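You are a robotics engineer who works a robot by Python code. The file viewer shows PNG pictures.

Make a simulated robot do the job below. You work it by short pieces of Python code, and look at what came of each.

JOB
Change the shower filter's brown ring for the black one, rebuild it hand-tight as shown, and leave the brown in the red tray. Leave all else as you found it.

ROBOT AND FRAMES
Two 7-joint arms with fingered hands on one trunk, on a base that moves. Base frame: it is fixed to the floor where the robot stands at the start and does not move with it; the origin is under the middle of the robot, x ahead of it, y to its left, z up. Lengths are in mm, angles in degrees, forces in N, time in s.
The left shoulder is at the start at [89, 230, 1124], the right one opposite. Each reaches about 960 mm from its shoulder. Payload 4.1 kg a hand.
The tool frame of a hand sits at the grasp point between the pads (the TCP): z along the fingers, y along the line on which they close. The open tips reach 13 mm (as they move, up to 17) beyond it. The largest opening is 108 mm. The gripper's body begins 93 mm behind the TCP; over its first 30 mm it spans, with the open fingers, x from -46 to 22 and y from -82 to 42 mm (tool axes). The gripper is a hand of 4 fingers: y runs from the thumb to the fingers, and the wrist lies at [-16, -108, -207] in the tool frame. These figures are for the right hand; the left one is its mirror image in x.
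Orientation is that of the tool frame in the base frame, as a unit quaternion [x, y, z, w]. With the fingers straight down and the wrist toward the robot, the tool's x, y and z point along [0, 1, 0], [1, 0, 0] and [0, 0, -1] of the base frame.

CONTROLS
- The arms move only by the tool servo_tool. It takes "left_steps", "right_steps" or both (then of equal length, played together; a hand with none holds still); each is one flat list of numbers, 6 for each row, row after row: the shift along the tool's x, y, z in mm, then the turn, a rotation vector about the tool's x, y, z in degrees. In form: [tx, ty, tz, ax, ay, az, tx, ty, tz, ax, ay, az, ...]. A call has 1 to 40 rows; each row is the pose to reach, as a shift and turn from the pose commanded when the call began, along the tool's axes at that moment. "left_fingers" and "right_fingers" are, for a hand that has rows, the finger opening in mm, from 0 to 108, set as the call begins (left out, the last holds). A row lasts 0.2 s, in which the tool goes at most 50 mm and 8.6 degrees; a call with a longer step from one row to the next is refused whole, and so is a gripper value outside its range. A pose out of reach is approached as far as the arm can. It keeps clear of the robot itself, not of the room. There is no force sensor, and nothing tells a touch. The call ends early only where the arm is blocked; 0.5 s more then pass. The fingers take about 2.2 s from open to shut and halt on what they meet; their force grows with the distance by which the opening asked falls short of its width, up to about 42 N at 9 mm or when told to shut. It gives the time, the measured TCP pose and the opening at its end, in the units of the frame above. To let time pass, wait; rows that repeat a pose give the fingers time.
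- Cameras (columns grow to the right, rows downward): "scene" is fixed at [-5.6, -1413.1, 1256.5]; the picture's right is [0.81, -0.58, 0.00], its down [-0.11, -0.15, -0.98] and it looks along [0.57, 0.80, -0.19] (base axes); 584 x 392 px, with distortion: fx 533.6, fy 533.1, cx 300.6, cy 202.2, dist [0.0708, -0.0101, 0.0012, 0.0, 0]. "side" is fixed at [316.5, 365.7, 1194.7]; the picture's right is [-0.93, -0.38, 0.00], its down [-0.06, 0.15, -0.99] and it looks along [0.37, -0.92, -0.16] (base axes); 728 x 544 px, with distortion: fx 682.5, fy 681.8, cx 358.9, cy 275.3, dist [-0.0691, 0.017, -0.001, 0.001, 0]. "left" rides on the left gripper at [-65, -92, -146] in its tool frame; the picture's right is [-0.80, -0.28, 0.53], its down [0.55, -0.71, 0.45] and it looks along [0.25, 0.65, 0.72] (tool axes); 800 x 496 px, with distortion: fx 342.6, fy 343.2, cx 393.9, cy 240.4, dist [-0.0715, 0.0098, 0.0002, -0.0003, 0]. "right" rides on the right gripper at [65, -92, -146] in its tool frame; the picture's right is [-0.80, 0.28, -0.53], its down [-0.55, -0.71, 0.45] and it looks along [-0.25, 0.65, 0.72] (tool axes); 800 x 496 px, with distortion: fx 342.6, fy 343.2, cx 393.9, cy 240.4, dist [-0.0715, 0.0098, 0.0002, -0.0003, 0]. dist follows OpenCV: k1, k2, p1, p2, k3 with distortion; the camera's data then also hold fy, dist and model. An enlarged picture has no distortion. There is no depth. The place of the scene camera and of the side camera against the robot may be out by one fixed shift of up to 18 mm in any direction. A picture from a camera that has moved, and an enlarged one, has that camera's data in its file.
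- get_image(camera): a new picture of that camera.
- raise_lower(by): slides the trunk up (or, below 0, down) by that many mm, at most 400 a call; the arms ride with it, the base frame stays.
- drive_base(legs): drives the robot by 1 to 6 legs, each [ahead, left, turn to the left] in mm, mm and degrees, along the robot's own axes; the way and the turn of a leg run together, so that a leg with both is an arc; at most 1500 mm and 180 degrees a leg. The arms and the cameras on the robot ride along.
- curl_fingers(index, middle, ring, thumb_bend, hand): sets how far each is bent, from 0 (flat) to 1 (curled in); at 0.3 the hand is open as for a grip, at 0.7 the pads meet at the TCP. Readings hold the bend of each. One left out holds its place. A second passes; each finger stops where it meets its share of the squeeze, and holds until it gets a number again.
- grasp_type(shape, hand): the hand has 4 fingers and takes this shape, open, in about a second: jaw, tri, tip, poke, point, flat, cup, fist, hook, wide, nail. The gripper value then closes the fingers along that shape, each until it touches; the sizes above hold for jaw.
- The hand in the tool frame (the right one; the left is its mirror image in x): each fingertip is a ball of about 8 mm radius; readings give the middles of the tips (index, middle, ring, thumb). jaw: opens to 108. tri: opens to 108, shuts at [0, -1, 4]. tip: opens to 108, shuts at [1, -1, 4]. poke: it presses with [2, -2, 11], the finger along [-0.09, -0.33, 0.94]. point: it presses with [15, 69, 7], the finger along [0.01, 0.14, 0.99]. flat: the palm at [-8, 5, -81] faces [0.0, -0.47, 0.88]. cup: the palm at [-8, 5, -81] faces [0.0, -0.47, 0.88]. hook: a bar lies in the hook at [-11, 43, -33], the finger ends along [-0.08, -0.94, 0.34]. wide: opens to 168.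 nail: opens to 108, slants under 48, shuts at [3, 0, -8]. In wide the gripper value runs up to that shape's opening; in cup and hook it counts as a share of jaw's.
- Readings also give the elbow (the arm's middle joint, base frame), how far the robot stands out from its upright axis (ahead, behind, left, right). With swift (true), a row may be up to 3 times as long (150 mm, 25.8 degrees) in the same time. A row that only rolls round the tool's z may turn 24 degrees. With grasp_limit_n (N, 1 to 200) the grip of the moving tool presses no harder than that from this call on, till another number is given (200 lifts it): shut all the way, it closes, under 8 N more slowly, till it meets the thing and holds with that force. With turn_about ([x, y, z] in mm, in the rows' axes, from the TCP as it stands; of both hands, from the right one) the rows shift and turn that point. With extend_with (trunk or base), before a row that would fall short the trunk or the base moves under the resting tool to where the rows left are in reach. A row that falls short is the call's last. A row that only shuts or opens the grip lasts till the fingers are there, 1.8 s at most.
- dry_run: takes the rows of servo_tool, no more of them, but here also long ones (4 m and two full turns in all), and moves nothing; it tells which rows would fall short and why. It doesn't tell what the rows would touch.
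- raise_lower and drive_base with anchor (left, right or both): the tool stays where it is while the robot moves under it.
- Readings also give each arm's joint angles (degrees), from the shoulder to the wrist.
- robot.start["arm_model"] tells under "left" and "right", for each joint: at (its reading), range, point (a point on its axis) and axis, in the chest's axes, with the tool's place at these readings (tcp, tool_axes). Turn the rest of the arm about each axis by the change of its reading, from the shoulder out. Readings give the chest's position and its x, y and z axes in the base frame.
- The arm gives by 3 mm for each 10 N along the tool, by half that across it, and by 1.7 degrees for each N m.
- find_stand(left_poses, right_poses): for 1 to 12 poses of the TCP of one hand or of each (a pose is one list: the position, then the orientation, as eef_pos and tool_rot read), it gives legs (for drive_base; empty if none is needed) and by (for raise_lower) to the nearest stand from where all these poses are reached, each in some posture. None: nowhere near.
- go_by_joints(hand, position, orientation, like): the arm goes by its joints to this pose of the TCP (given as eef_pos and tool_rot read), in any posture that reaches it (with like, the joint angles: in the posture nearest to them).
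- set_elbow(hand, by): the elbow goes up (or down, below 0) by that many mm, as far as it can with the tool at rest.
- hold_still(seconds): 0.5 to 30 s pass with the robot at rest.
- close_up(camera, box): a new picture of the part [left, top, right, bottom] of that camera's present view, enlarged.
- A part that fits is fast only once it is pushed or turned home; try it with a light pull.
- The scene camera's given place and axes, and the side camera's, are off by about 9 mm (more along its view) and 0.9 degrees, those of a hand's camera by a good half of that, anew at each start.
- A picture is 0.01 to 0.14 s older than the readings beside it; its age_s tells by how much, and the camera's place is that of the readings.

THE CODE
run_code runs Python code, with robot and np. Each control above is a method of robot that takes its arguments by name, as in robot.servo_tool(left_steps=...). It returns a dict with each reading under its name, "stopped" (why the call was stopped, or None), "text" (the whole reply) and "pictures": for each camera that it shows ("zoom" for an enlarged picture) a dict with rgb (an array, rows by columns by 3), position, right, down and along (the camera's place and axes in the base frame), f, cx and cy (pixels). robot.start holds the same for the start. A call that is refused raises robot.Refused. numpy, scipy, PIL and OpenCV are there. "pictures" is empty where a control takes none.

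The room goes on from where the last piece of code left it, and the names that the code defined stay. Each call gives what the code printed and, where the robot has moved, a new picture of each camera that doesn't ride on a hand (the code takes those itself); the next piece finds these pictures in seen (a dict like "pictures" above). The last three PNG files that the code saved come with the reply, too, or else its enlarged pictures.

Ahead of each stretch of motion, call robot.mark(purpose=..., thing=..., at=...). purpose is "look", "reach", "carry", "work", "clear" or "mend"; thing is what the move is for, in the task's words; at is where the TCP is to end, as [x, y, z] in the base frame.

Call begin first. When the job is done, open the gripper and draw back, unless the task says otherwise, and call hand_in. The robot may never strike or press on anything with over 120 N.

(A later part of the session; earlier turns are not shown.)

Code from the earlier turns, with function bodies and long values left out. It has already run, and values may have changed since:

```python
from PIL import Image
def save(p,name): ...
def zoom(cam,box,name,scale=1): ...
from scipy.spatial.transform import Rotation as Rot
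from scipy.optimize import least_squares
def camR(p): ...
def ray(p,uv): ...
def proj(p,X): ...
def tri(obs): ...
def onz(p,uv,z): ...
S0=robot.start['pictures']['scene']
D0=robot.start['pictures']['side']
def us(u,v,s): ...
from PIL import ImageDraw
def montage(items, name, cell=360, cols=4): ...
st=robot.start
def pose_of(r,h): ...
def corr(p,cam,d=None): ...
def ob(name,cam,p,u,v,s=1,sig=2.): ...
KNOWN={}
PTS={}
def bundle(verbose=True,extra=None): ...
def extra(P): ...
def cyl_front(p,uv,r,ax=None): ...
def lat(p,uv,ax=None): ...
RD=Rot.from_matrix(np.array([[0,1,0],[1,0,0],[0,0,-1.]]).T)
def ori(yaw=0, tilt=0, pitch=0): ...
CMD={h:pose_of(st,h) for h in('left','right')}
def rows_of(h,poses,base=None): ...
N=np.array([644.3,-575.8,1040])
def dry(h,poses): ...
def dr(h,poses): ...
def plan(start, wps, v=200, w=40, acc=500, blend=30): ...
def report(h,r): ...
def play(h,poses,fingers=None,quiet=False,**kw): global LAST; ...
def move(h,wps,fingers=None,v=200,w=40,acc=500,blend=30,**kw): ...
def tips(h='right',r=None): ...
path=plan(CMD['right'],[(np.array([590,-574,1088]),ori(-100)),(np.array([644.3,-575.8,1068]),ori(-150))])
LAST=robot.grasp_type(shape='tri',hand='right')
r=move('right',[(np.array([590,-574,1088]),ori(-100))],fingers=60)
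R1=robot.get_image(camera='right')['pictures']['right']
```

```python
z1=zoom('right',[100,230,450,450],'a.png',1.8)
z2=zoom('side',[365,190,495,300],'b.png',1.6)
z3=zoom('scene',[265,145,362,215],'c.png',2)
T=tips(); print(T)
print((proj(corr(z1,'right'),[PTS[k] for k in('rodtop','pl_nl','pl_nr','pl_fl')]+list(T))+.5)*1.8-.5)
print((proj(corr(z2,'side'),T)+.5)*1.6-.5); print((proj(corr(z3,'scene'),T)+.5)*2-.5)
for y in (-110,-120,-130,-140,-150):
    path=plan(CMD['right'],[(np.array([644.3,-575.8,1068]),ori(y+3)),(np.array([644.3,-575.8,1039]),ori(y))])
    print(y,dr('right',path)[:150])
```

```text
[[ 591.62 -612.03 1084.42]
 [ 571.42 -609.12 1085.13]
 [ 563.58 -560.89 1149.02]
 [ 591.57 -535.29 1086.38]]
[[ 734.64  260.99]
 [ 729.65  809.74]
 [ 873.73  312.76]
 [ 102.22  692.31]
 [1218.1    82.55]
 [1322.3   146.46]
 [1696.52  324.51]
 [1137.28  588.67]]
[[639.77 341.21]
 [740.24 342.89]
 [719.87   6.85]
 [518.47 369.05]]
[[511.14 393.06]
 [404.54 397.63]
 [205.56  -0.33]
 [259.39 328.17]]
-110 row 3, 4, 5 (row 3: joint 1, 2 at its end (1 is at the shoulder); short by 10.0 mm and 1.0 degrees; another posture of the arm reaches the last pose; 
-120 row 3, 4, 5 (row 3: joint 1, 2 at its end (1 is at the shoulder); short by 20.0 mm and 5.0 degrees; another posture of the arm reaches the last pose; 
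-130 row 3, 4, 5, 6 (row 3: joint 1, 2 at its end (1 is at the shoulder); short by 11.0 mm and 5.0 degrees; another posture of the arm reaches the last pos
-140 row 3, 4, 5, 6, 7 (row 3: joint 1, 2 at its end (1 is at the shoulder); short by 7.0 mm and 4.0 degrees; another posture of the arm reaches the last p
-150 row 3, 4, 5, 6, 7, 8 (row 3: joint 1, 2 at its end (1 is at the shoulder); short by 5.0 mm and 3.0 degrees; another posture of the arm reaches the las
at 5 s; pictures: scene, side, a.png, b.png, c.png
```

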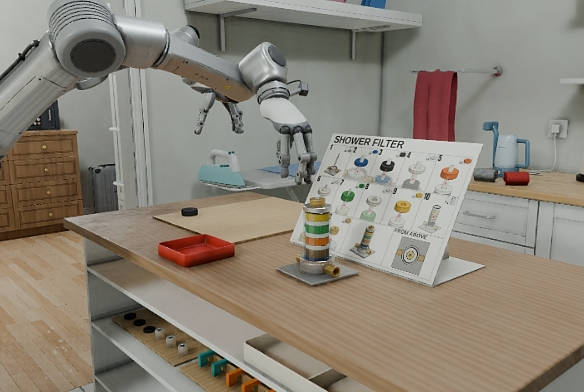

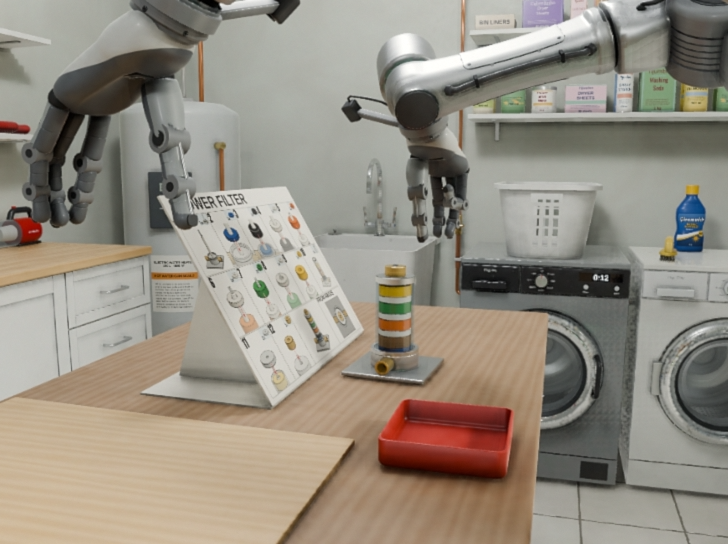

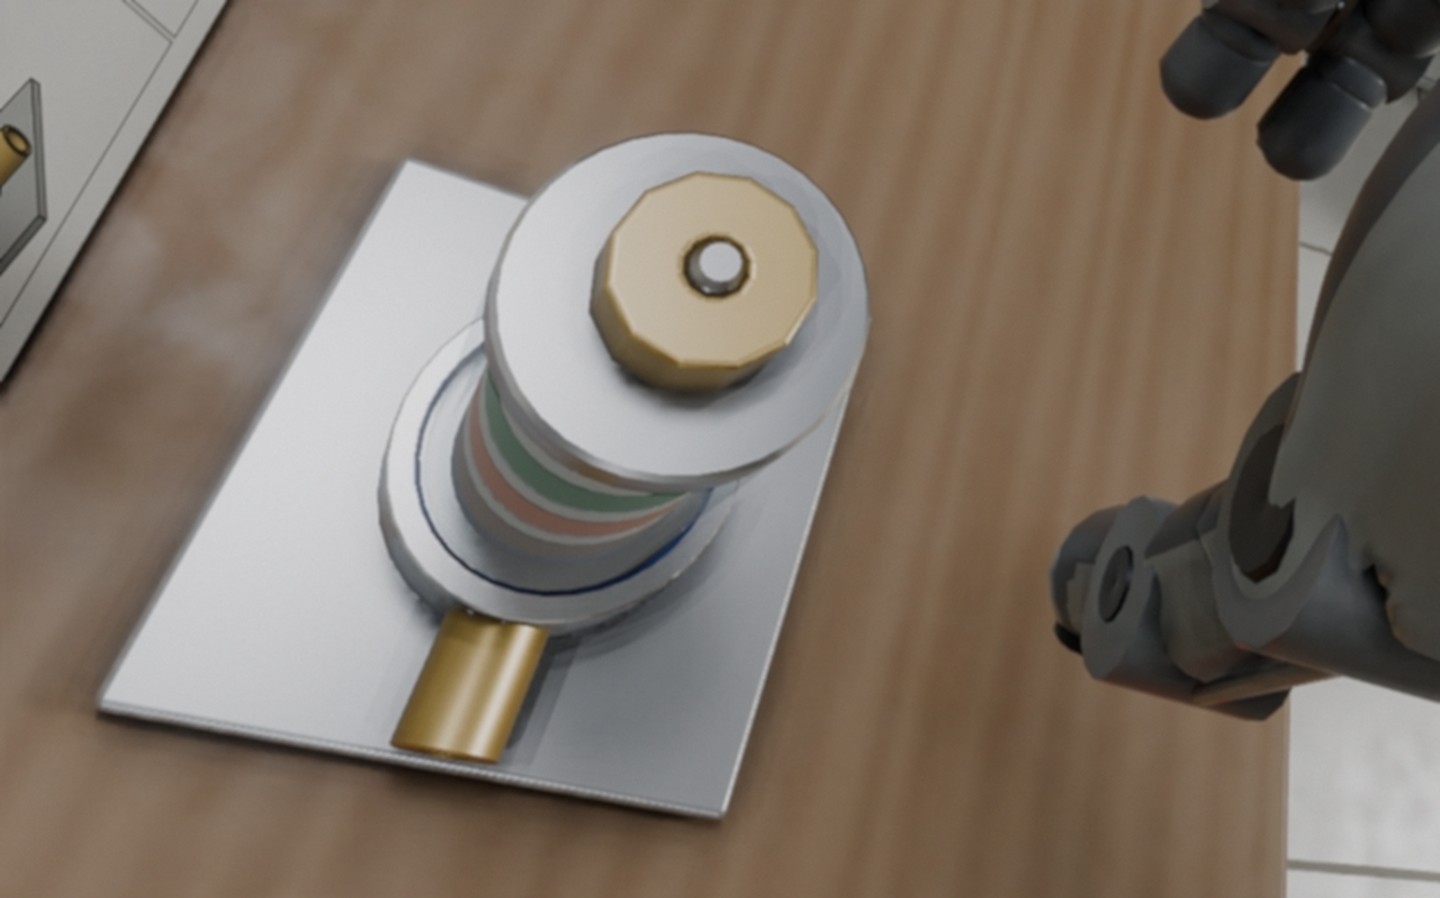

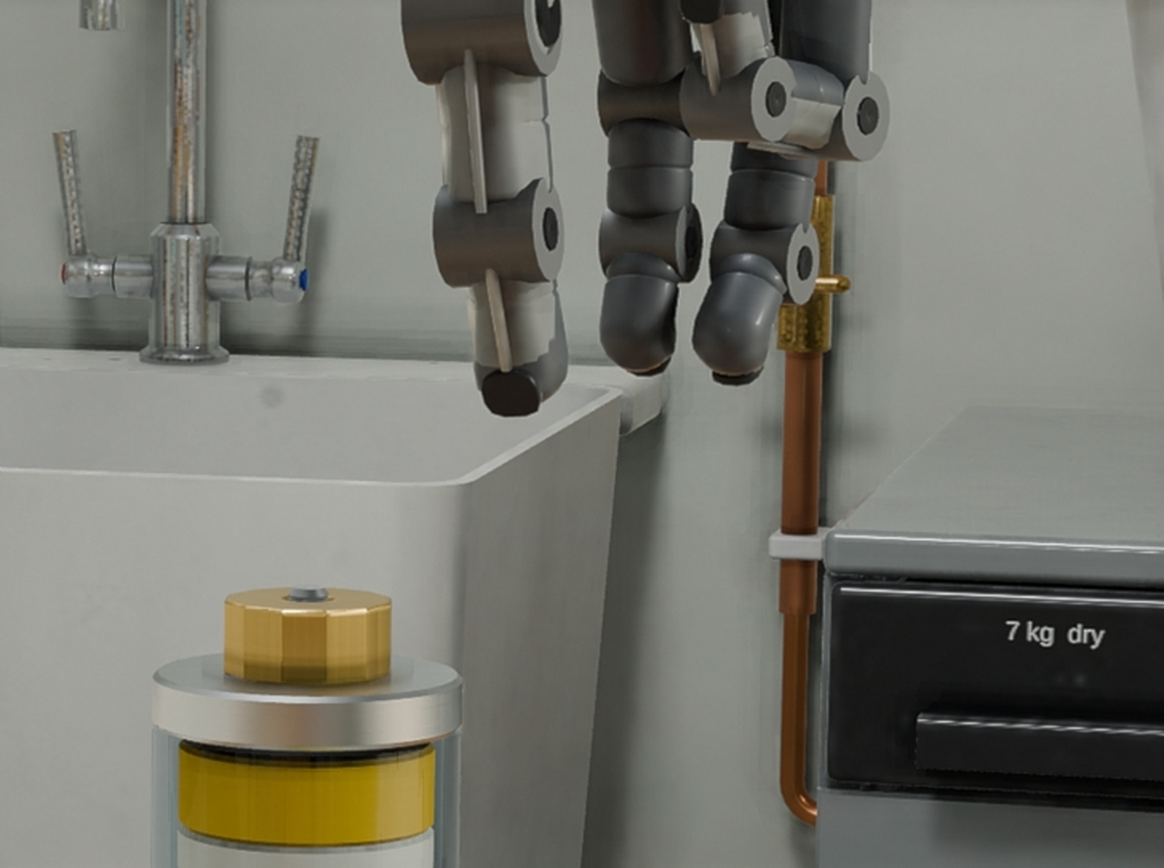

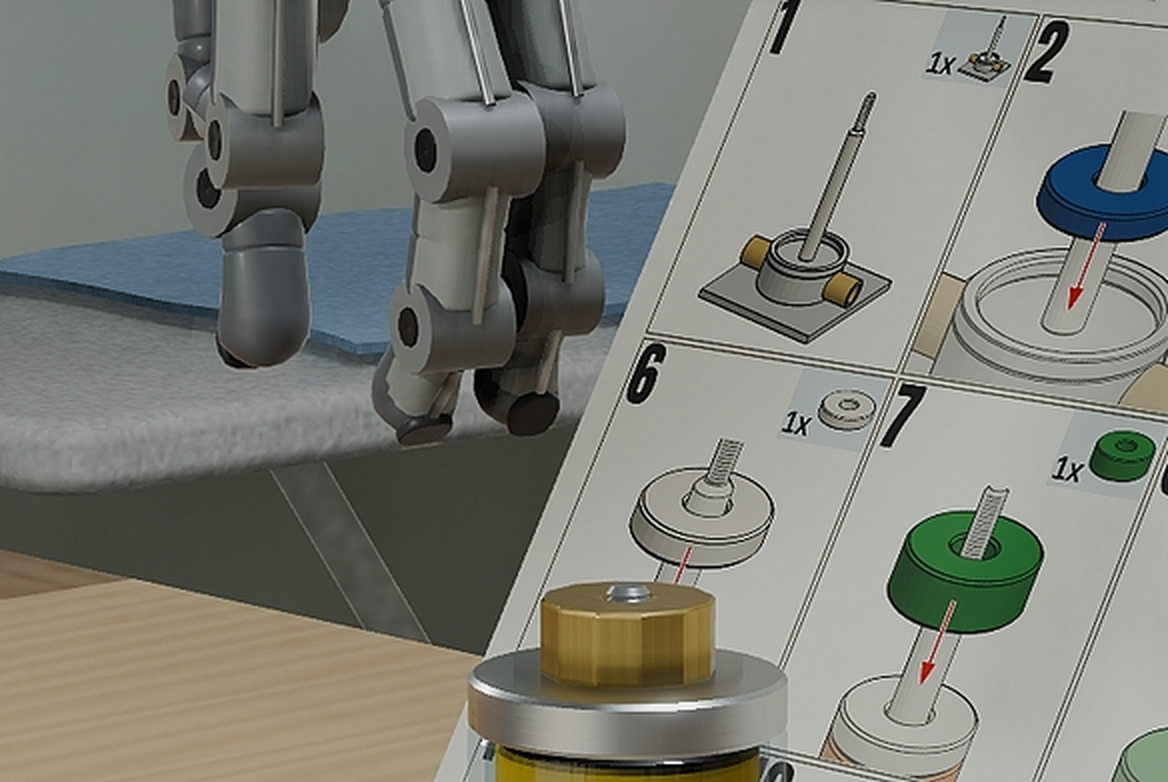

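```python
for n,u,v in [('rodtop',720,262),('pl_nl',723,812),('pl_fl',100,703),('pl_fr',408,160)]: ob(n,'right',z1,u,v,1.8,4)
ob('fa_c','right',R1,138,162,1,.7); ob('c_br','right',R1,187,150,1,.8)
for i in (0,1,3): KNOWN[f'right{i}_1']=(T[i],.8)
ob('right0_1','right',z1,1208,72,1.8,6); ob('right1_1','right',z1,1305,133,1.8,6)
ob('right0_1','side',z2,638,335,1.6,3); ob('right1_1','side',z2,731,339,1.6,3); ob('right3_1','side',z2,519,364,1.6,4)
ob('right0_1','scene',z3,516,390,2,4); ob('right1_1','scene',z3,412,392,2,4); ob('right3_1','scene',z3,265,324,2,4)
ob('rodtop','side',z2,308,588,1.6,2); ob('rodtop','scene',z3,628,587,2,2)
sd=bundle(extra=extra)
for n in ('rodtop','pl_nl','pl_nr','pl_fl','pl_fr','black','b_nr'): print(n,PTS[n],sd[n])
AM=robot.start['arm_model']
def fk(h,q):
    m=AM[h]; R=Rot.identity(); t=np.zeros(3); pts=[]
    for i in range(7):
        a=np.array(m['axis'][i]);p=np.array(m['point'][i]); pts.append(R.apply(p)+t)
        Ri=Rot.from_rotvec(a/np.linalg.norm(a)*np.radians(q[i]-m['at'][i]))
        t=R.apply(p-Ri.apply(p))+t; R=R*Ri
    return R.apply(m['tcp'])+t,R*Rot.from_matrix(np.array(m['tool_axes']).T),pts
def ik(h,p,R,q0,chest,wq=.02,q_pref=None):
    rg=np.array(AM[h]['range']); mid=rg.mean(1); hw=(rg[:,1]-rg[:,0])/2
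    def f(q):
        a,b,_=fk(h,q); return np.concatenate([(a+chest-p),3*np.degrees((b*R.inv()).as_rotvec()),.5*((q-mid)/hw)**4,wq*.1*(q-q0)])
    s=least_squares(f,np.clip(q0,rg[:,0]+.01,rg[:,1]-.01),bounds=(rg[:,0],rg[:,1])); return s.x,np.linalg.norm(s.fun[:6])
q=np.array(LAST['right_joint angles']); ch=np.array(LAST['chest position']); print(fk('right',q)[0]+ch)
for dz in (0,120):
    print('trunk',dz); qq=np.array(st['right_joint angles'])
    for y in (0,-45,-90,-120,-150,-90,0,45,80,100):
        qq,e=ik('right',N,ori(y),qq,ch+[0,0,dz]); print(y,qq.round(),round(e,1),(fk('right',qq)[2][3]+ch+[0,0,dz]).round())
```

```text
cost 42.38881250385582 n 261
scene [ 7.02 14.4   1.12  0.53  0.05 -0.08] [2.54 1.98 2.68 0.11 0.13 0.11]
side [ 3.37 11.71  2.31 -0.02  0.45  0.16] [2.24 1.48 2.34 0.09 0.13 0.12]
left [-1.52 -2.61 -0.5  -0.34  0.01 -0.18] [1.36 1.47 1.42 0.26 0.21 0.15]
right [ 2.78  2.41  4.07 -0.08  0.43 -0.07] [0.72 0.87 0.99 0.12 0.1  0.11]
  out ('g_89', 'right', array([-1.37,  2.17]))
  out ('g_910', 'right', array([-1.36,  2.83]))
rodtop [ 644.42 -575.1  1038.55] [0.51 0.56 0.54]
pl_nl [ 581.24 -516.28  885.87] [0.68 0.71 0.76]
pl_nr [ 584.99 -637.53  885.93] [0.77 0.92 0.78]
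pl_fl [ 703.47 -512.25  885.91] [0.84 0.87 0.83]
pl_fr [ 707.25 -634.02  885.05] [0.93 0.95 1.16]
black [641.14  53.17 906.63] [1.77 2.56 1.68]
b_nr [ 590.34 -290.61  884.6 ] [1.   1.16 1.01]
[ 585.12 -571.99 1097.58]
trunk 0
0 [ 43.  82. -16.  92.  78. -79.  17.] 0.0 [ 225. -595. 1101.]
-45 [ 69.  90. -59. 100.  66. -83.  73.] 0.0 [ 228. -586. 1180.]
-90 [ 104.   80. -105.   90.   79.  -96.  116.] 0.0 [ 290. -530. 1256.]
-120 [ 111.   68. -120.   73.   97. -103.  135.] 0.0 [ 342. -474. 1281.]
-150 [ 107.   56. -127.   47.  116. -112.  147.] 0.0 [ 399. -418. 1256.]
-90 [ 107.   79. -110.   90.   80.  -94.  116.] 0.0 [ 290. -526. 1267.]
0 [ 87.  97. -82.  94.  95. -55.  19.] 0.0 [ 193. -587. 1223.]
45 [ 71.  85. -51.  68. 119. -80. -43.] 0.0 [ 255. -575. 1176.]
80 [  87.   67.  -63.   29.  123. -109.  -88.] 0.0 [ 359. -497. 1196.]
100 [  92.   63.  -79.   23.  129. -115. -109.] 15.7 [ 381. -469. 1208.]
trunk 120
0 [ 27.  73.  -9.  95.  67. -73.  17.] 0.0 [ 210. -591. 1138.]
-45 [ 45.  84. -44. 102.  54. -79.  78.] 0.0 [ 225. -595. 1220.]
-90 [ 84.  79. -94.  94.  70. -92. 123.] 0.0 [ 299. -548. 1307.]
-120 [  96.   69. -112.   78.   91.  -97.  143.] 0.0 [ 353. -496. 1338.]
-150 [  97.   57. -121.   55.  113. -103.  155.] 0.0 [ 402. -442. 1325.]
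-90 [  91.   79. -104.   94.   73.  -88.  124.] 0.0 [ 302. -541. 1327.]
0 [ 71.  95. -81.  98.  86. -41.  25.] 0.0 [ 197. -595. 1307.]
45 [ 51.  82. -40.  73. 114. -71. -45.] 0.0 [ 245. -587. 1230.]
80 [ 69.  70. -54.  43. 122. -98. -87.] 0.0 [ 335. -532. 1245.]
100 [  76.   57.  -44.   21.  101. -115. -112.] 5.7 [ 396. -468. 1246.]
at 5 s; pictures: none, as the robot has not moved
```

```python
AX=PTS['rodtop'][:2].copy()
def at(z,d=(0,0)): return np.array([AX[0]+d[0],AX[1]+d[1],z])
for y in (-100,-90,-80,-60):
    path=plan(CMD['right'],[(at(1066),ori(y)),(at(1037),ori(y))])
    print(y,len(path),dr('right',path)[:150])
    p2=path+[(at(1037),ori(a)) for a in np.arange(y+20,81,20)]; n=len(p2)
    p2+=[(at(1037),ori(a)) for a in np.arange(60,-161,-20)]
    print('   ',n,len(p2),dr('right',p2)[:250])
for dz in (100,):
  for y in (-100,-120,-140):
    path=plan(CMD['right'],[(CMD['right'][0]-[0,0,dz],CMD['right'][1]),(at(1066-dz),ori(y)),(at(1037-dz),ori(y))])
    print(dz,y,len(path),dr('right',path)[:150])
```

```text
-100 5 ok
    14 26 row 13, 14, 15, 16, 24, 25, 26 (row 13: joint 1, 5 at its end (1 is at the shoulder); short by 3.0 mm and 14.0 degrees; another posture of the arm reaches the last pose; with extend_with the robot looks for a place from which the rows are in reach)
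-90 5 ok
    13 25 row 12, 13, 14, 15, 23, 24, 25 (row 12: joint 1, 5 at its end (1 is at the shoulder); short by 1.0 mm and 5.0 degrees; another posture of the arm reaches the last pose; with extend_with the robot looks for a place from which the rows are in reach)
-80 5 ok
    13 25 row 12, 13, 14, 15, 23, 24, 25 (row 12: joint 1, 5 at its end (1 is at the shoulder); short by 3.0 mm and 14.0 degrees; another posture of the arm reaches the last pose; with extend_with the robot looks for a place from which the rows are in reach)
-60 7 ok
    14 26 row 13, 14, 15, 16, 24, 25, 26 (row 13: joint 1, 5 at its end (1 is at the shoulder); short by 2.0 mm and 14.0 degrees; another posture of the arm reaches the last pose; with extend_with the robot looks for a place from which the rows are in reach)
100 -100 8 row 6, 7, 8 (row 6: joint 1, 2 at its end (1 is at the shoulder); short by 11.0 mm and 0.0 degrees; another posture of the arm reaches the last pose; 
100 -120 8 row 5, 6, 7, 8 (row 5: joint 1, 2 at its end (1 is at the shoulder); short by 6.0 mm and 2.0 degrees; another posture of the arm reaches the last pose
100 -140 10 row 6, 7, 8, 9, 10 (row 6: joint 1, 2 at its end (1 is at the shoulder); short by 12.0 mm and 7.0 degrees; another posture of the arm reaches the last
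at 5 s; pictures: scene, side
```

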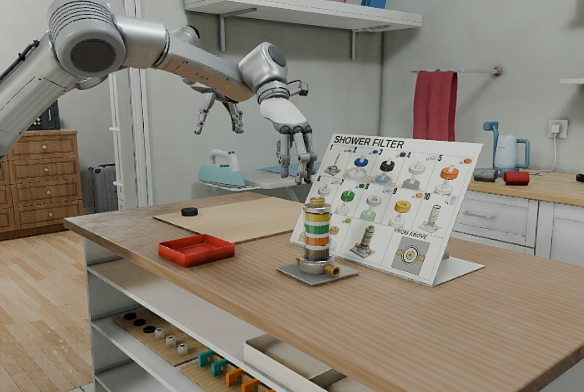

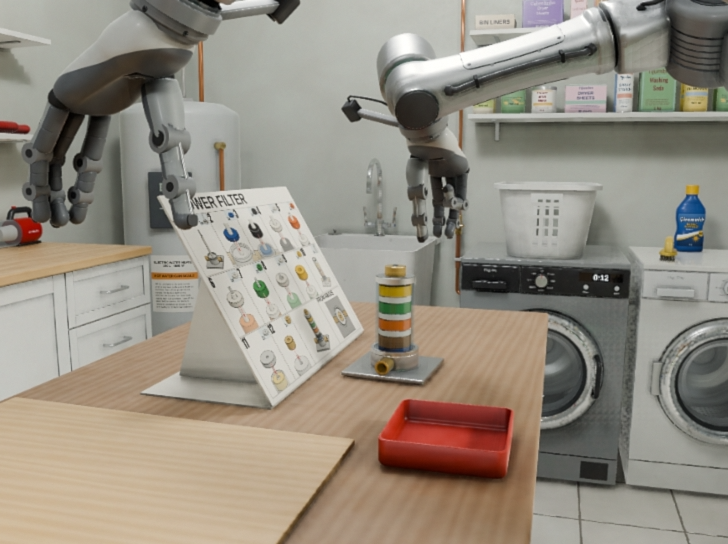

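```python
BIAS={'right':np.array([-1.0,0.5,1.3]),'left':np.zeros(3)}
def tgt(P,R,off=(0,0,0),h='right'): # command that puts tool point off at P
    return (np.array(P,float)-R.apply(off)-BIAS[h],R)
OFFN=np.array([-1.2,1.2,0])
r=move('right',[tgt(at(1070),ori(-100),OFFN),tgt(at(1039),ori(-100),OFFN)+(60,)],fingers=50,v=120,blend=15)
print(r['right_fingertips'],r['right_joint angles']); print(tips())
def mark_pts(p,cam,X,name,s=1,circ=[]):
    im=Image.fromarray(p['rgb']); im=im.resize((int(im.width*s),int(im.height*s)),Image.LANCZOS); d=ImageDraw.Draw(im); q=corr(p,cam)
    if len(X):
      for u,v in (proj(q,X)+.5)*s-.5: d.line([(u-6,v),(u+6,v)],fill=(255,0,255)); d.line([(u,v-6),(u,v+6)],fill=(255,0,255))
    for c,rad in circ:
        a=np.linspace(0,2*np.pi,48); U=(proj(q,np.array(c)+rad*np.stack([np.cos(a),np.sin(a),0*a],1))+.5)*s-.5
        for u,v in U: d.ellipse([u-1,v-1,u+1,v+1],fill=(0,255,255))
    im.save(name); return im
def look(cam,P,hw,name,s=1.5,X=[],circ=[]):
    p0=robot.get_image(camera=cam)['pictures'][cam] if cam in('left','right') else (S0 if cam=='scene' else D0)
    q=corr(p0,cam); u,v=proj(q,P)[0]; d=np.dot(np.array(P)-q['position'],q['along']); k=hw*q['f']/d; H,W=p0['rgb'].shape[:2]
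    kx=max(k*W/H,W/12+.5); ky=kx*H/W
    u=np.clip(u,kx,W-kx); v=np.clip(v,ky,H-ky)
    p=robot.close_up(camera=cam,box=[float(u-kx),float(v-ky),float(u+kx),float(v+ky)])['pictures']['zoom']
    if name: mark_pts(p,cam,X,name,s,circ)
    return p
z1=look('right',at(1035),45,'a.png',1.5,[PTS['rodtop']]+list(tips()[[0,1,3]]))
z2=look('side',at(1035),45,'b.png',1.5,[PTS['rodtop']]+list(tips()[[0,1,3]]))
z3=look('scene',at(1035),45,'c.png',1.5,[PTS['rodtop']]+list(tips()[[0,1,3]]))
```

```text
!! t: 6.1
left_eef_pos: [689.6, -63.3, 1147.1]
left_tool_rot: [0.707, 0.707, 0.001, -0.001]
left_grip_width: 107.5
left_shape: jaw
left_bend: [0.3, 0.3, 0.3, 0.3]
left_fingertips: [[-9.4, 61.2, 4.0], [10.2, 61.0, 3.6], [27.8, 63.0, 0.0], [6.9, -60.2, 1.6]]
left_joint angles: [118.1, 32.9, -83.6, 64.0, -91.3, 78.8, -122.5]
left_elbow: [420.3, 247.9, 1319.5]
right_eef_pos: [641.8, -572.6, 1061.9]
right_tool_rot: [0.996, -0.085, -0.001, 0.0]
right_grip_width: 50.5
right_shape: tri
right_bend: [0.52, 0.52, 0.95, 0.51]
right_fingertips: [[9.9, 32.5, 3.9], [-10.3, 32.8, 3.0], [-27.1, -8.1, -59.4], [-3.2, -33.3, 3.2]]
right_joint angles: [-65.9, 146.1, 61.1, 73.7, 90.4, -96.8, 116.8]
right_elbow: [296.4, -477.8, 1277.7]
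right hand out of reach, approached as far as the arm can: row 4 (row 4: joint 1, 2 at its end (1 is at the shoulder); short by 5.0 mm and 0.0 degrees)
right joints allow a turn about the tool's z of: [0.0, -140.0]
trunk travel left (down, up): [-600.0, 340.0]
robot x, y, heading: [3.4, -1.5, 0.0]
stands out: [771.0, 289.0, 321.0, 642.0]
chest position: [5.3, -1.6, 1093.6]
chest axes: [[1.0, -0.0001, -0.0042], [0.0001, 1.0, 0.0016], [0.0042, -0.0016, 1.0]]
Traceback (most recent call last):
  File "code18", line 6, in <module>
    r=move('right',[tgt(at(1070),ori(-100),OFFN),tgt(at(1039),ori(-100),OFFN)+(60,)],fingers=50,v=120,blend=15)
  File "code14", line 49, in move
    def move(h,wps,fingers=None,v=200,w=40,acc=500,blend=30,**kw): return play(h,plan(CMD[h],wps,v,w,acc,blend),fingers,**kw)
                                                                          ~~~~^^^^^^^^^^^^^^^^^^^^^^^^^^^^^^^^^^^^^^^^^^^^^^^
  File "code14", line 46, in play
    print('!!',r['text']); raise RuntimeError('stopped')
                           ^^^^^^^^^^^^^^^^^^^^^^^^^^^^^
RuntimeError: stopped
at 6 s; pictures: scene, side
```

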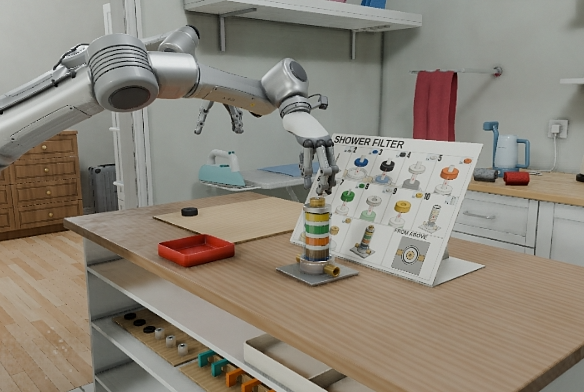

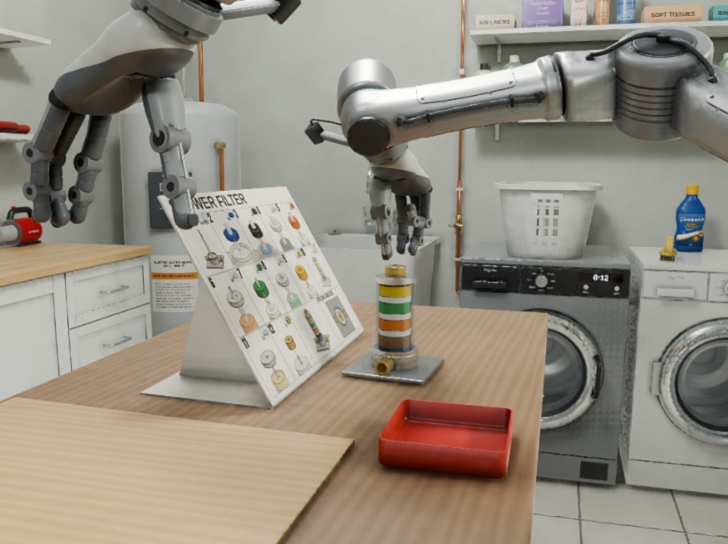

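```python
def sync(h,r=None):
    r=LAST if r is None else r; p,R=pose_of(r,h); CMD[h]=(p-BIAS[h],R)
sync('right'); 
q0=np.array(LAST['right_joint angles']); ch=np.array(LAST['chest position'])
for yaw,ql in ((-140,[107,60,-125,55,110,-110,143]),(-120,[111,68,-120,73,97,-103,135])):
    q1,e=ik('right',at(1100),ori(yaw),np.array(ql,float),ch); print(q1,e)
    for t in np.linspace(0,1,11):
        p,R,pts=fk('right',q0+(q1-q0)*t); print('  ',round(t,1),(p+ch).round(),R.as_matrix()[:,2],(pts[3]+ch).round())
for xb in (560,500,450):
  for yb in (-30,0,20):
    path=plan(CMD['right'],[(CMD['right'][0]+[-15,0,20],ori(-90)),(np.array([xb,-590,1075]),ori(yb)),(at(1070),ori(yb-20)),(at(1065),ori(-140)),(at(1039),ori(-150))],blend=25)
    print(xb,yb,len(path),dr('right',path[::2]+[path[-1]])[:130])
```

```text
[ 113.18   57.41 -128.55   50.19  111.3  -112.56  137.14] 0.0023410262838134605
   0.0 [ 639. -571. 1070.] [ 0.01 -0.   -1.  ] [ 297. -475. 1280.]
   0.1 [ 552. -692. 1154.] [ 0.12 -0.07 -0.99] [ 227. -506. 1315.]
   0.2 [ 447. -786. 1171.] [ 0.2  -0.06 -0.98] [ 161. -540. 1313.]
   0.3 [ 362. -842. 1121.] [ 0.26  0.03 -0.97] [ 115. -572. 1278.]
   0.4 [ 326. -856. 1030.] [ 0.29  0.16 -0.94] [ 103. -598. 1226.]
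   0.5 [ 343. -831.  937.] [ 0.27  0.31 -0.91] [ 126. -612. 1173.]
   0.6 [ 398. -778.  872.] [ 0.2   0.43 -0.88] [ 179. -608. 1136.]
   0.7 [ 472. -714.  853.] [ 0.1   0.48 -0.87] [ 249. -584. 1129.]
   0.8 [ 545. -655.  884.] [-0.01  0.42 -0.91] [ 317. -542. 1155.]
   0.9 [ 607. -609.  966.] [-0.05  0.25 -0.97] [ 366. -485. 1213.]
   1.0 [ 644. -575. 1100.] [ 0. -0. -1.] [ 382. -417. 1291.]
[ 116.72   66.07 -123.98   68.2    99.9  -105.54  129.27] 0.0013250123057669246
   0.0 [ 639. -571. 1070.] [ 0.01 -0.   -1.  ] [ 297. -475. 1280.]
   0.1 [ 564. -678. 1158.] [ 0.11 -0.09 -0.99] [ 230. -501. 1318.]
   0.2 [ 471. -765. 1185.] [ 0.19 -0.09 -0.98] [ 165. -532. 1321.]
   0.3 [ 394. -821. 1150.] [ 0.24 -0.02 -0.97] [ 118. -563. 1294.]
   0.4 [ 361. -842. 1075.] [ 0.27  0.1  -0.96] [ 100. -589. 1249.]
   0.5 [ 376. -826.  991.] [ 0.26  0.24 -0.94] [ 116. -606. 1201.]
   0.6 [ 428. -779.  929.] [ 0.2   0.36 -0.91] [ 160. -608. 1167.]
   0.7 [ 496. -717.  906.] [ 0.11  0.41 -0.91] [ 221. -593. 1159.]
   0.8 [ 563. -655.  927.] [ 0.02  0.36 -0.93] [ 282. -560. 1182.]
   0.9 [ 616. -606.  992.] [-0.03  0.22 -0.97] [ 326. -513. 1235.]
   1.0 [ 644. -575. 1100.] [ 0.  0. -1.] [ 341. -456. 1308.]
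560 -30 25 row 10, 11, 12, 13, 14 (row 10: joint 1, 2 at its end (1 is at the shoulder); short by 1.0 mm and 7.0 degrees; another posture of 
560 0 32 row 14, 15, 16, 17 (row 14: joint 1, 2 at its end (1 is at the shoulder); short by 1.0 mm and 15.0 degrees; another posture of the
560 20 37 row 16, 17, 18, 19, 20 (row 16: joint 1, 2 at its end (1 is at the shoulder); short by 1.0 mm and 6.0 degrees; another posture of 
500 -30 26 row 11, 12, 13, 14 (row 11: joint 1, 2 at its end (1 is at the shoulder); short by 2.0 mm and 15.0 degrees; another posture of the
500 0 34 row 15, 16, 17, 18 (row 15: joint 1, 2 at its end (1 is at the shoulder); short by 1.0 mm and 15.0 degrees; another posture of the
500 20 39 row 17, 18, 19, 20, 21 (row 17: joint 1, 2 at its end (1 is at the shoulder); short by 1.0 mm and 7.0 degrees; another posture of 
450 -30 28 row 12, 13, 14, 15 (row 12: joint 1, 2 at its end (1 is at the shoulder); short by 1.0 mm and 16.0 degrees; another posture of the
450 0 35 row 15, 16, 17, 18, 19 (row 15: joint 1, 2 at its end (1 is at the shoulder); short by 1.0 mm and 7.0 degrees; another posture of 
450 20 40 row 18, 19, 20, 21 (row 18: joint 1, 2 at its end (1 is at the shoulder); short by 1.0 mm and 15.0 degrees; another posture of the
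at 6 s; pictures: scene, side
```

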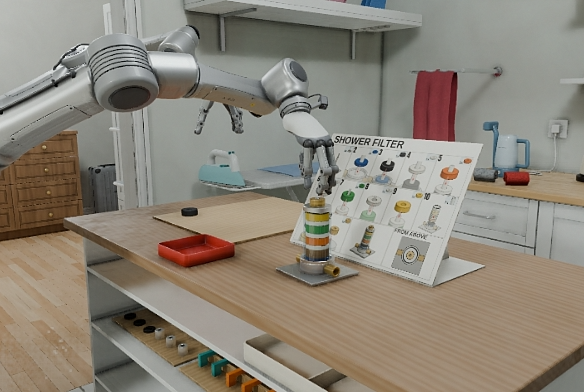

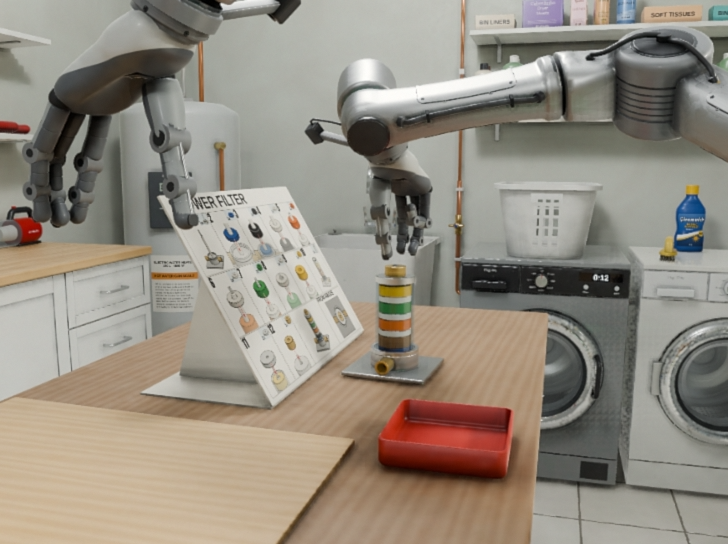

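```python
def mark_pts(p,cam,X,name,s=1,circ=[]):
    im=Image.fromarray(p['rgb']); im=im.resize((int(im.width*s),int(im.height*s)),Image.LANCZOS); d=ImageDraw.Draw(im); q=corr(p,cam)
    if len(X):
      for u,v in (proj(q,X)+.5)*s-.5: d.line([(u-6,v),(u+6,v)],fill=(255,0,255)); d.line([(u,v-6),(u,v+6)],fill=(255,0,255))
    for c,rad in circ:
        a=np.linspace(0,2*np.pi,48); U=(proj(q,np.array(c)+rad*np.stack([np.cos(a),np.sin(a),0*a],1))+.5)*s-.5
        for u,v in U: d.ellipse([u-1,v-1,u+1,v+1],fill=(0,255,255))
    im.save(name); return im
def look(cam,P,hw,name,s=1.5,X=[],circ=[]):
    p0=robot.get_image(camera=cam)['pictures'][cam] if cam in('left','right') else (S0 if cam=='scene' else D0)
    q=corr(p0,cam); u,v=proj(q,P)[0]; d=np.dot(np.array(P)-q['position'],q['along']); k=hw*q['f']/d; H,W=p0['rgb'].shape[:2]
    kx=max(k*W/H,W/12+.5); ky=kx*H/W
    u=np.clip(u,kx,W-kx); v=np.clip(v,ky,H-ky)
    p=robot.close_up(camera=cam,box=[float(u-kx),float(v-ky),float(u+kx),float(v+ky)])['pictures']['zoom']
    if name: mark_pts(p,cam,X,name,s,circ)
    return p
X=[PTS['rodtop']]+list(tips()[[0,1,3]])
z1=look('right',at(1040),45,'a.png',1.5,X); z2=look('side',at(1040),45,'b.png',1.5,X); z3=look('scene',at(1040),45,'c.png',1.5,X)
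for y in (-90,-80,-70):
    path=plan(CMD['right'],[tgt(at(1038.5),ori(y),OFFN)],v=60)
    p2=path+[tgt(at(1038.5),ori(a),OFFN) for a in np.arange(y+8,31,8)]
    print(y,len(path),dr('right',p2)[:200])
```

```text
-90 3 ok
-80 4 ok
-70 5 ok
at 6 s; pictures: scene, side, a.png, b.png, c.png
```

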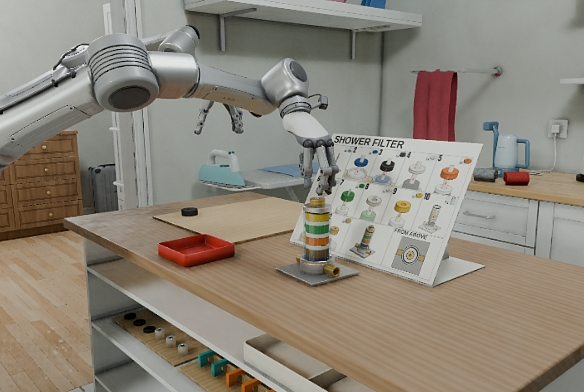

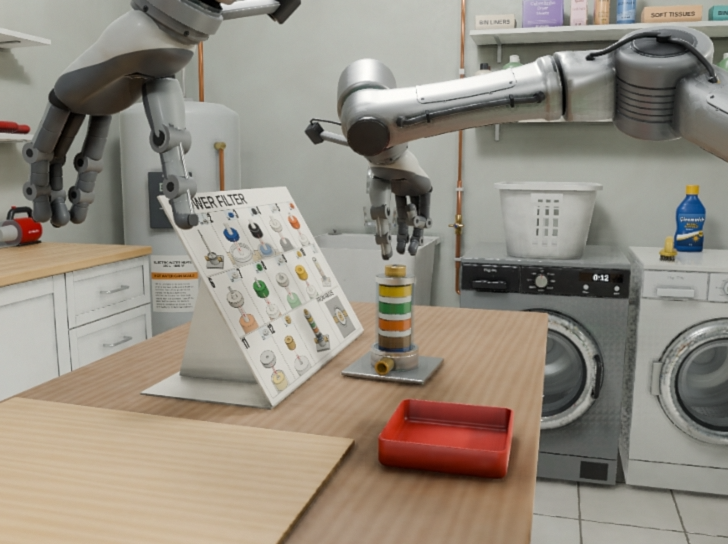

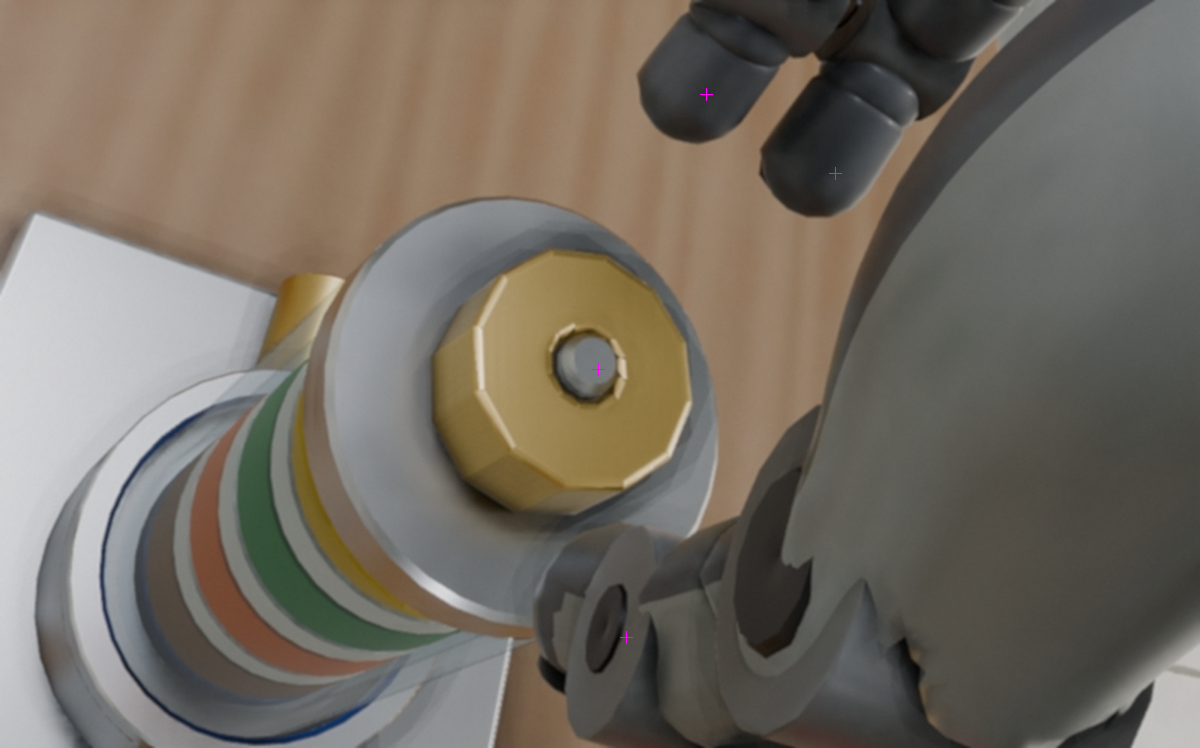

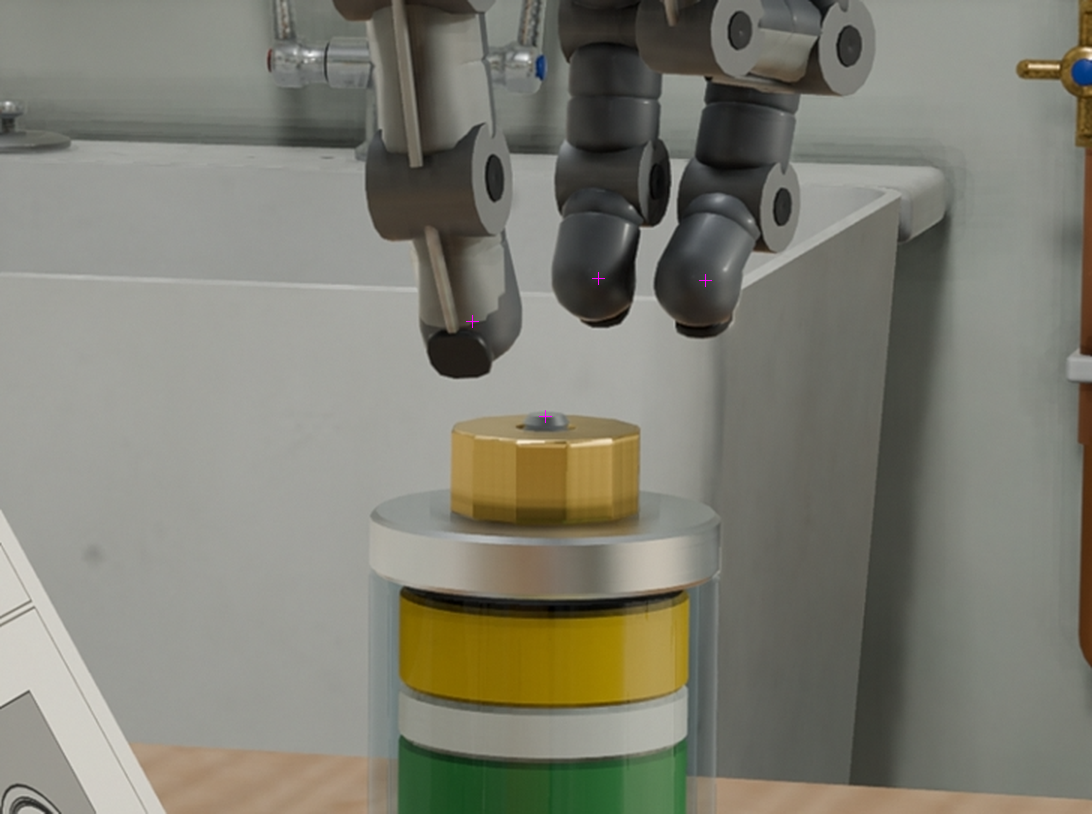

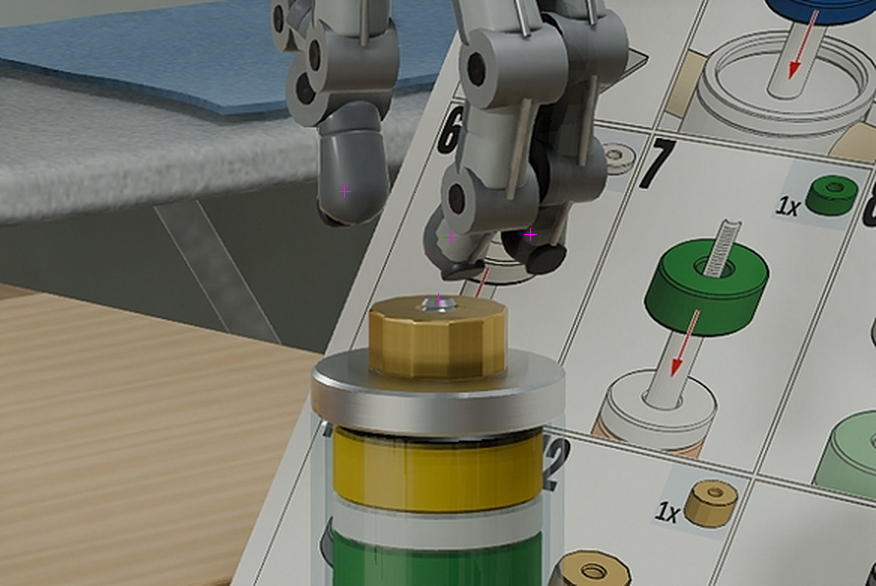

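```python
robot.mark(purpose='reach',thing='brass nut',at=[644,-575,1037])
r=move('right',[tgt(at(1040),ori(-84),OFFN)],v=60)
print(r['right_joint angles'])
p,R=pose_of(r,'right'); e=p+R.apply(OFFN)-at(1040); print('miss',e)
```

```text
t=7.1 right pos [ 646.  -574.4 1039.2] err [-0.49 -0.12  0.5 ] rot err [-0.11 -0.01 -0.5 ] w=50.5 stopped=None
[-61.3, 142.6, 52.8, 82.6, 88.1, -83.8, 109.0]
miss [ 0.5  -0.61 -0.8 ]
at 7 s; pictures: scene, side
```

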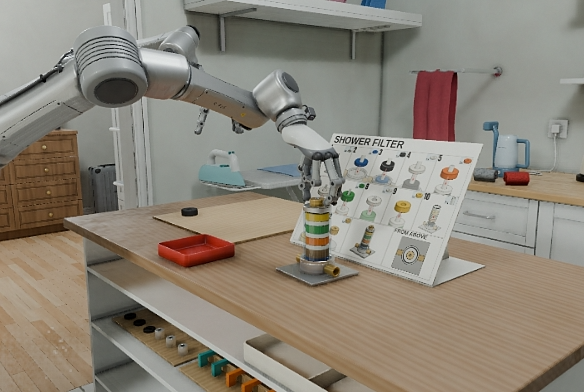

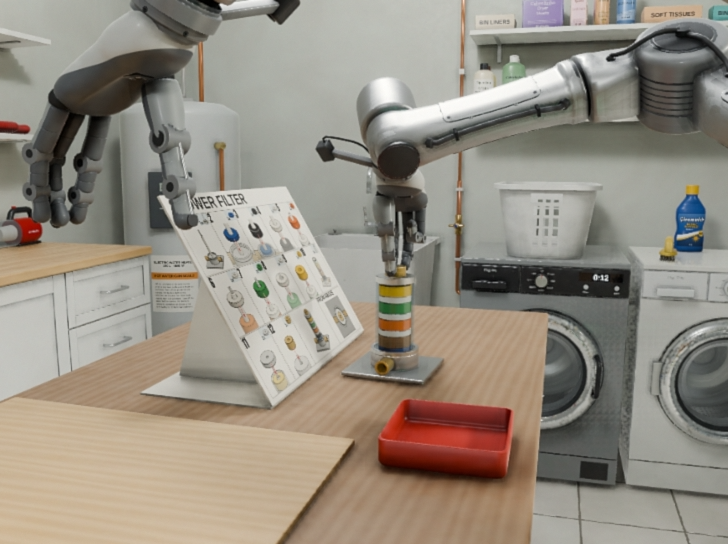

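```python
BIAS['right']=np.array([-.5,-.1,.5])
P=tgt(at(1036),ori(-84),OFFN)
r=play('right',[P]*5,fingers=18)
print(r['right_fingertips'],r['right_bend']); print(tips())
X=[PTS['rodtop']]+list(tips()[[0,1,3]])
z1=look('right',at(1030),45,'a.png',1.5,X); z2=look('side',at(1030),45,'b.png',1.5,X); z3=look('scene',at(1030),45,'c.png',1.5,X)
```

```text
t=8.5 right pos [ 644.9 -574.  1036.8] err [-1.09 -0.32  1.3 ] rot err [0.   0.   0.19] w=21.9 stopped=None
[[7.8, 18.3, 4.3], [-9.6, 19.3, 4.6], [-27.3, -7.5, -66.5], [-0.4, -19.9, 2.1]] [0.63, 0.62, 0.99, 0.6]
[[ 654.63 -591.35 1032.5 ]
 [ 637.44 -594.22 1032.2 ]
 [ 616.95 -569.49 1103.3 ]
 [ 642.36 -554.26 1034.7 ]]
at 8 s; pictures: scene, side, a.png, b.png, c.png
```

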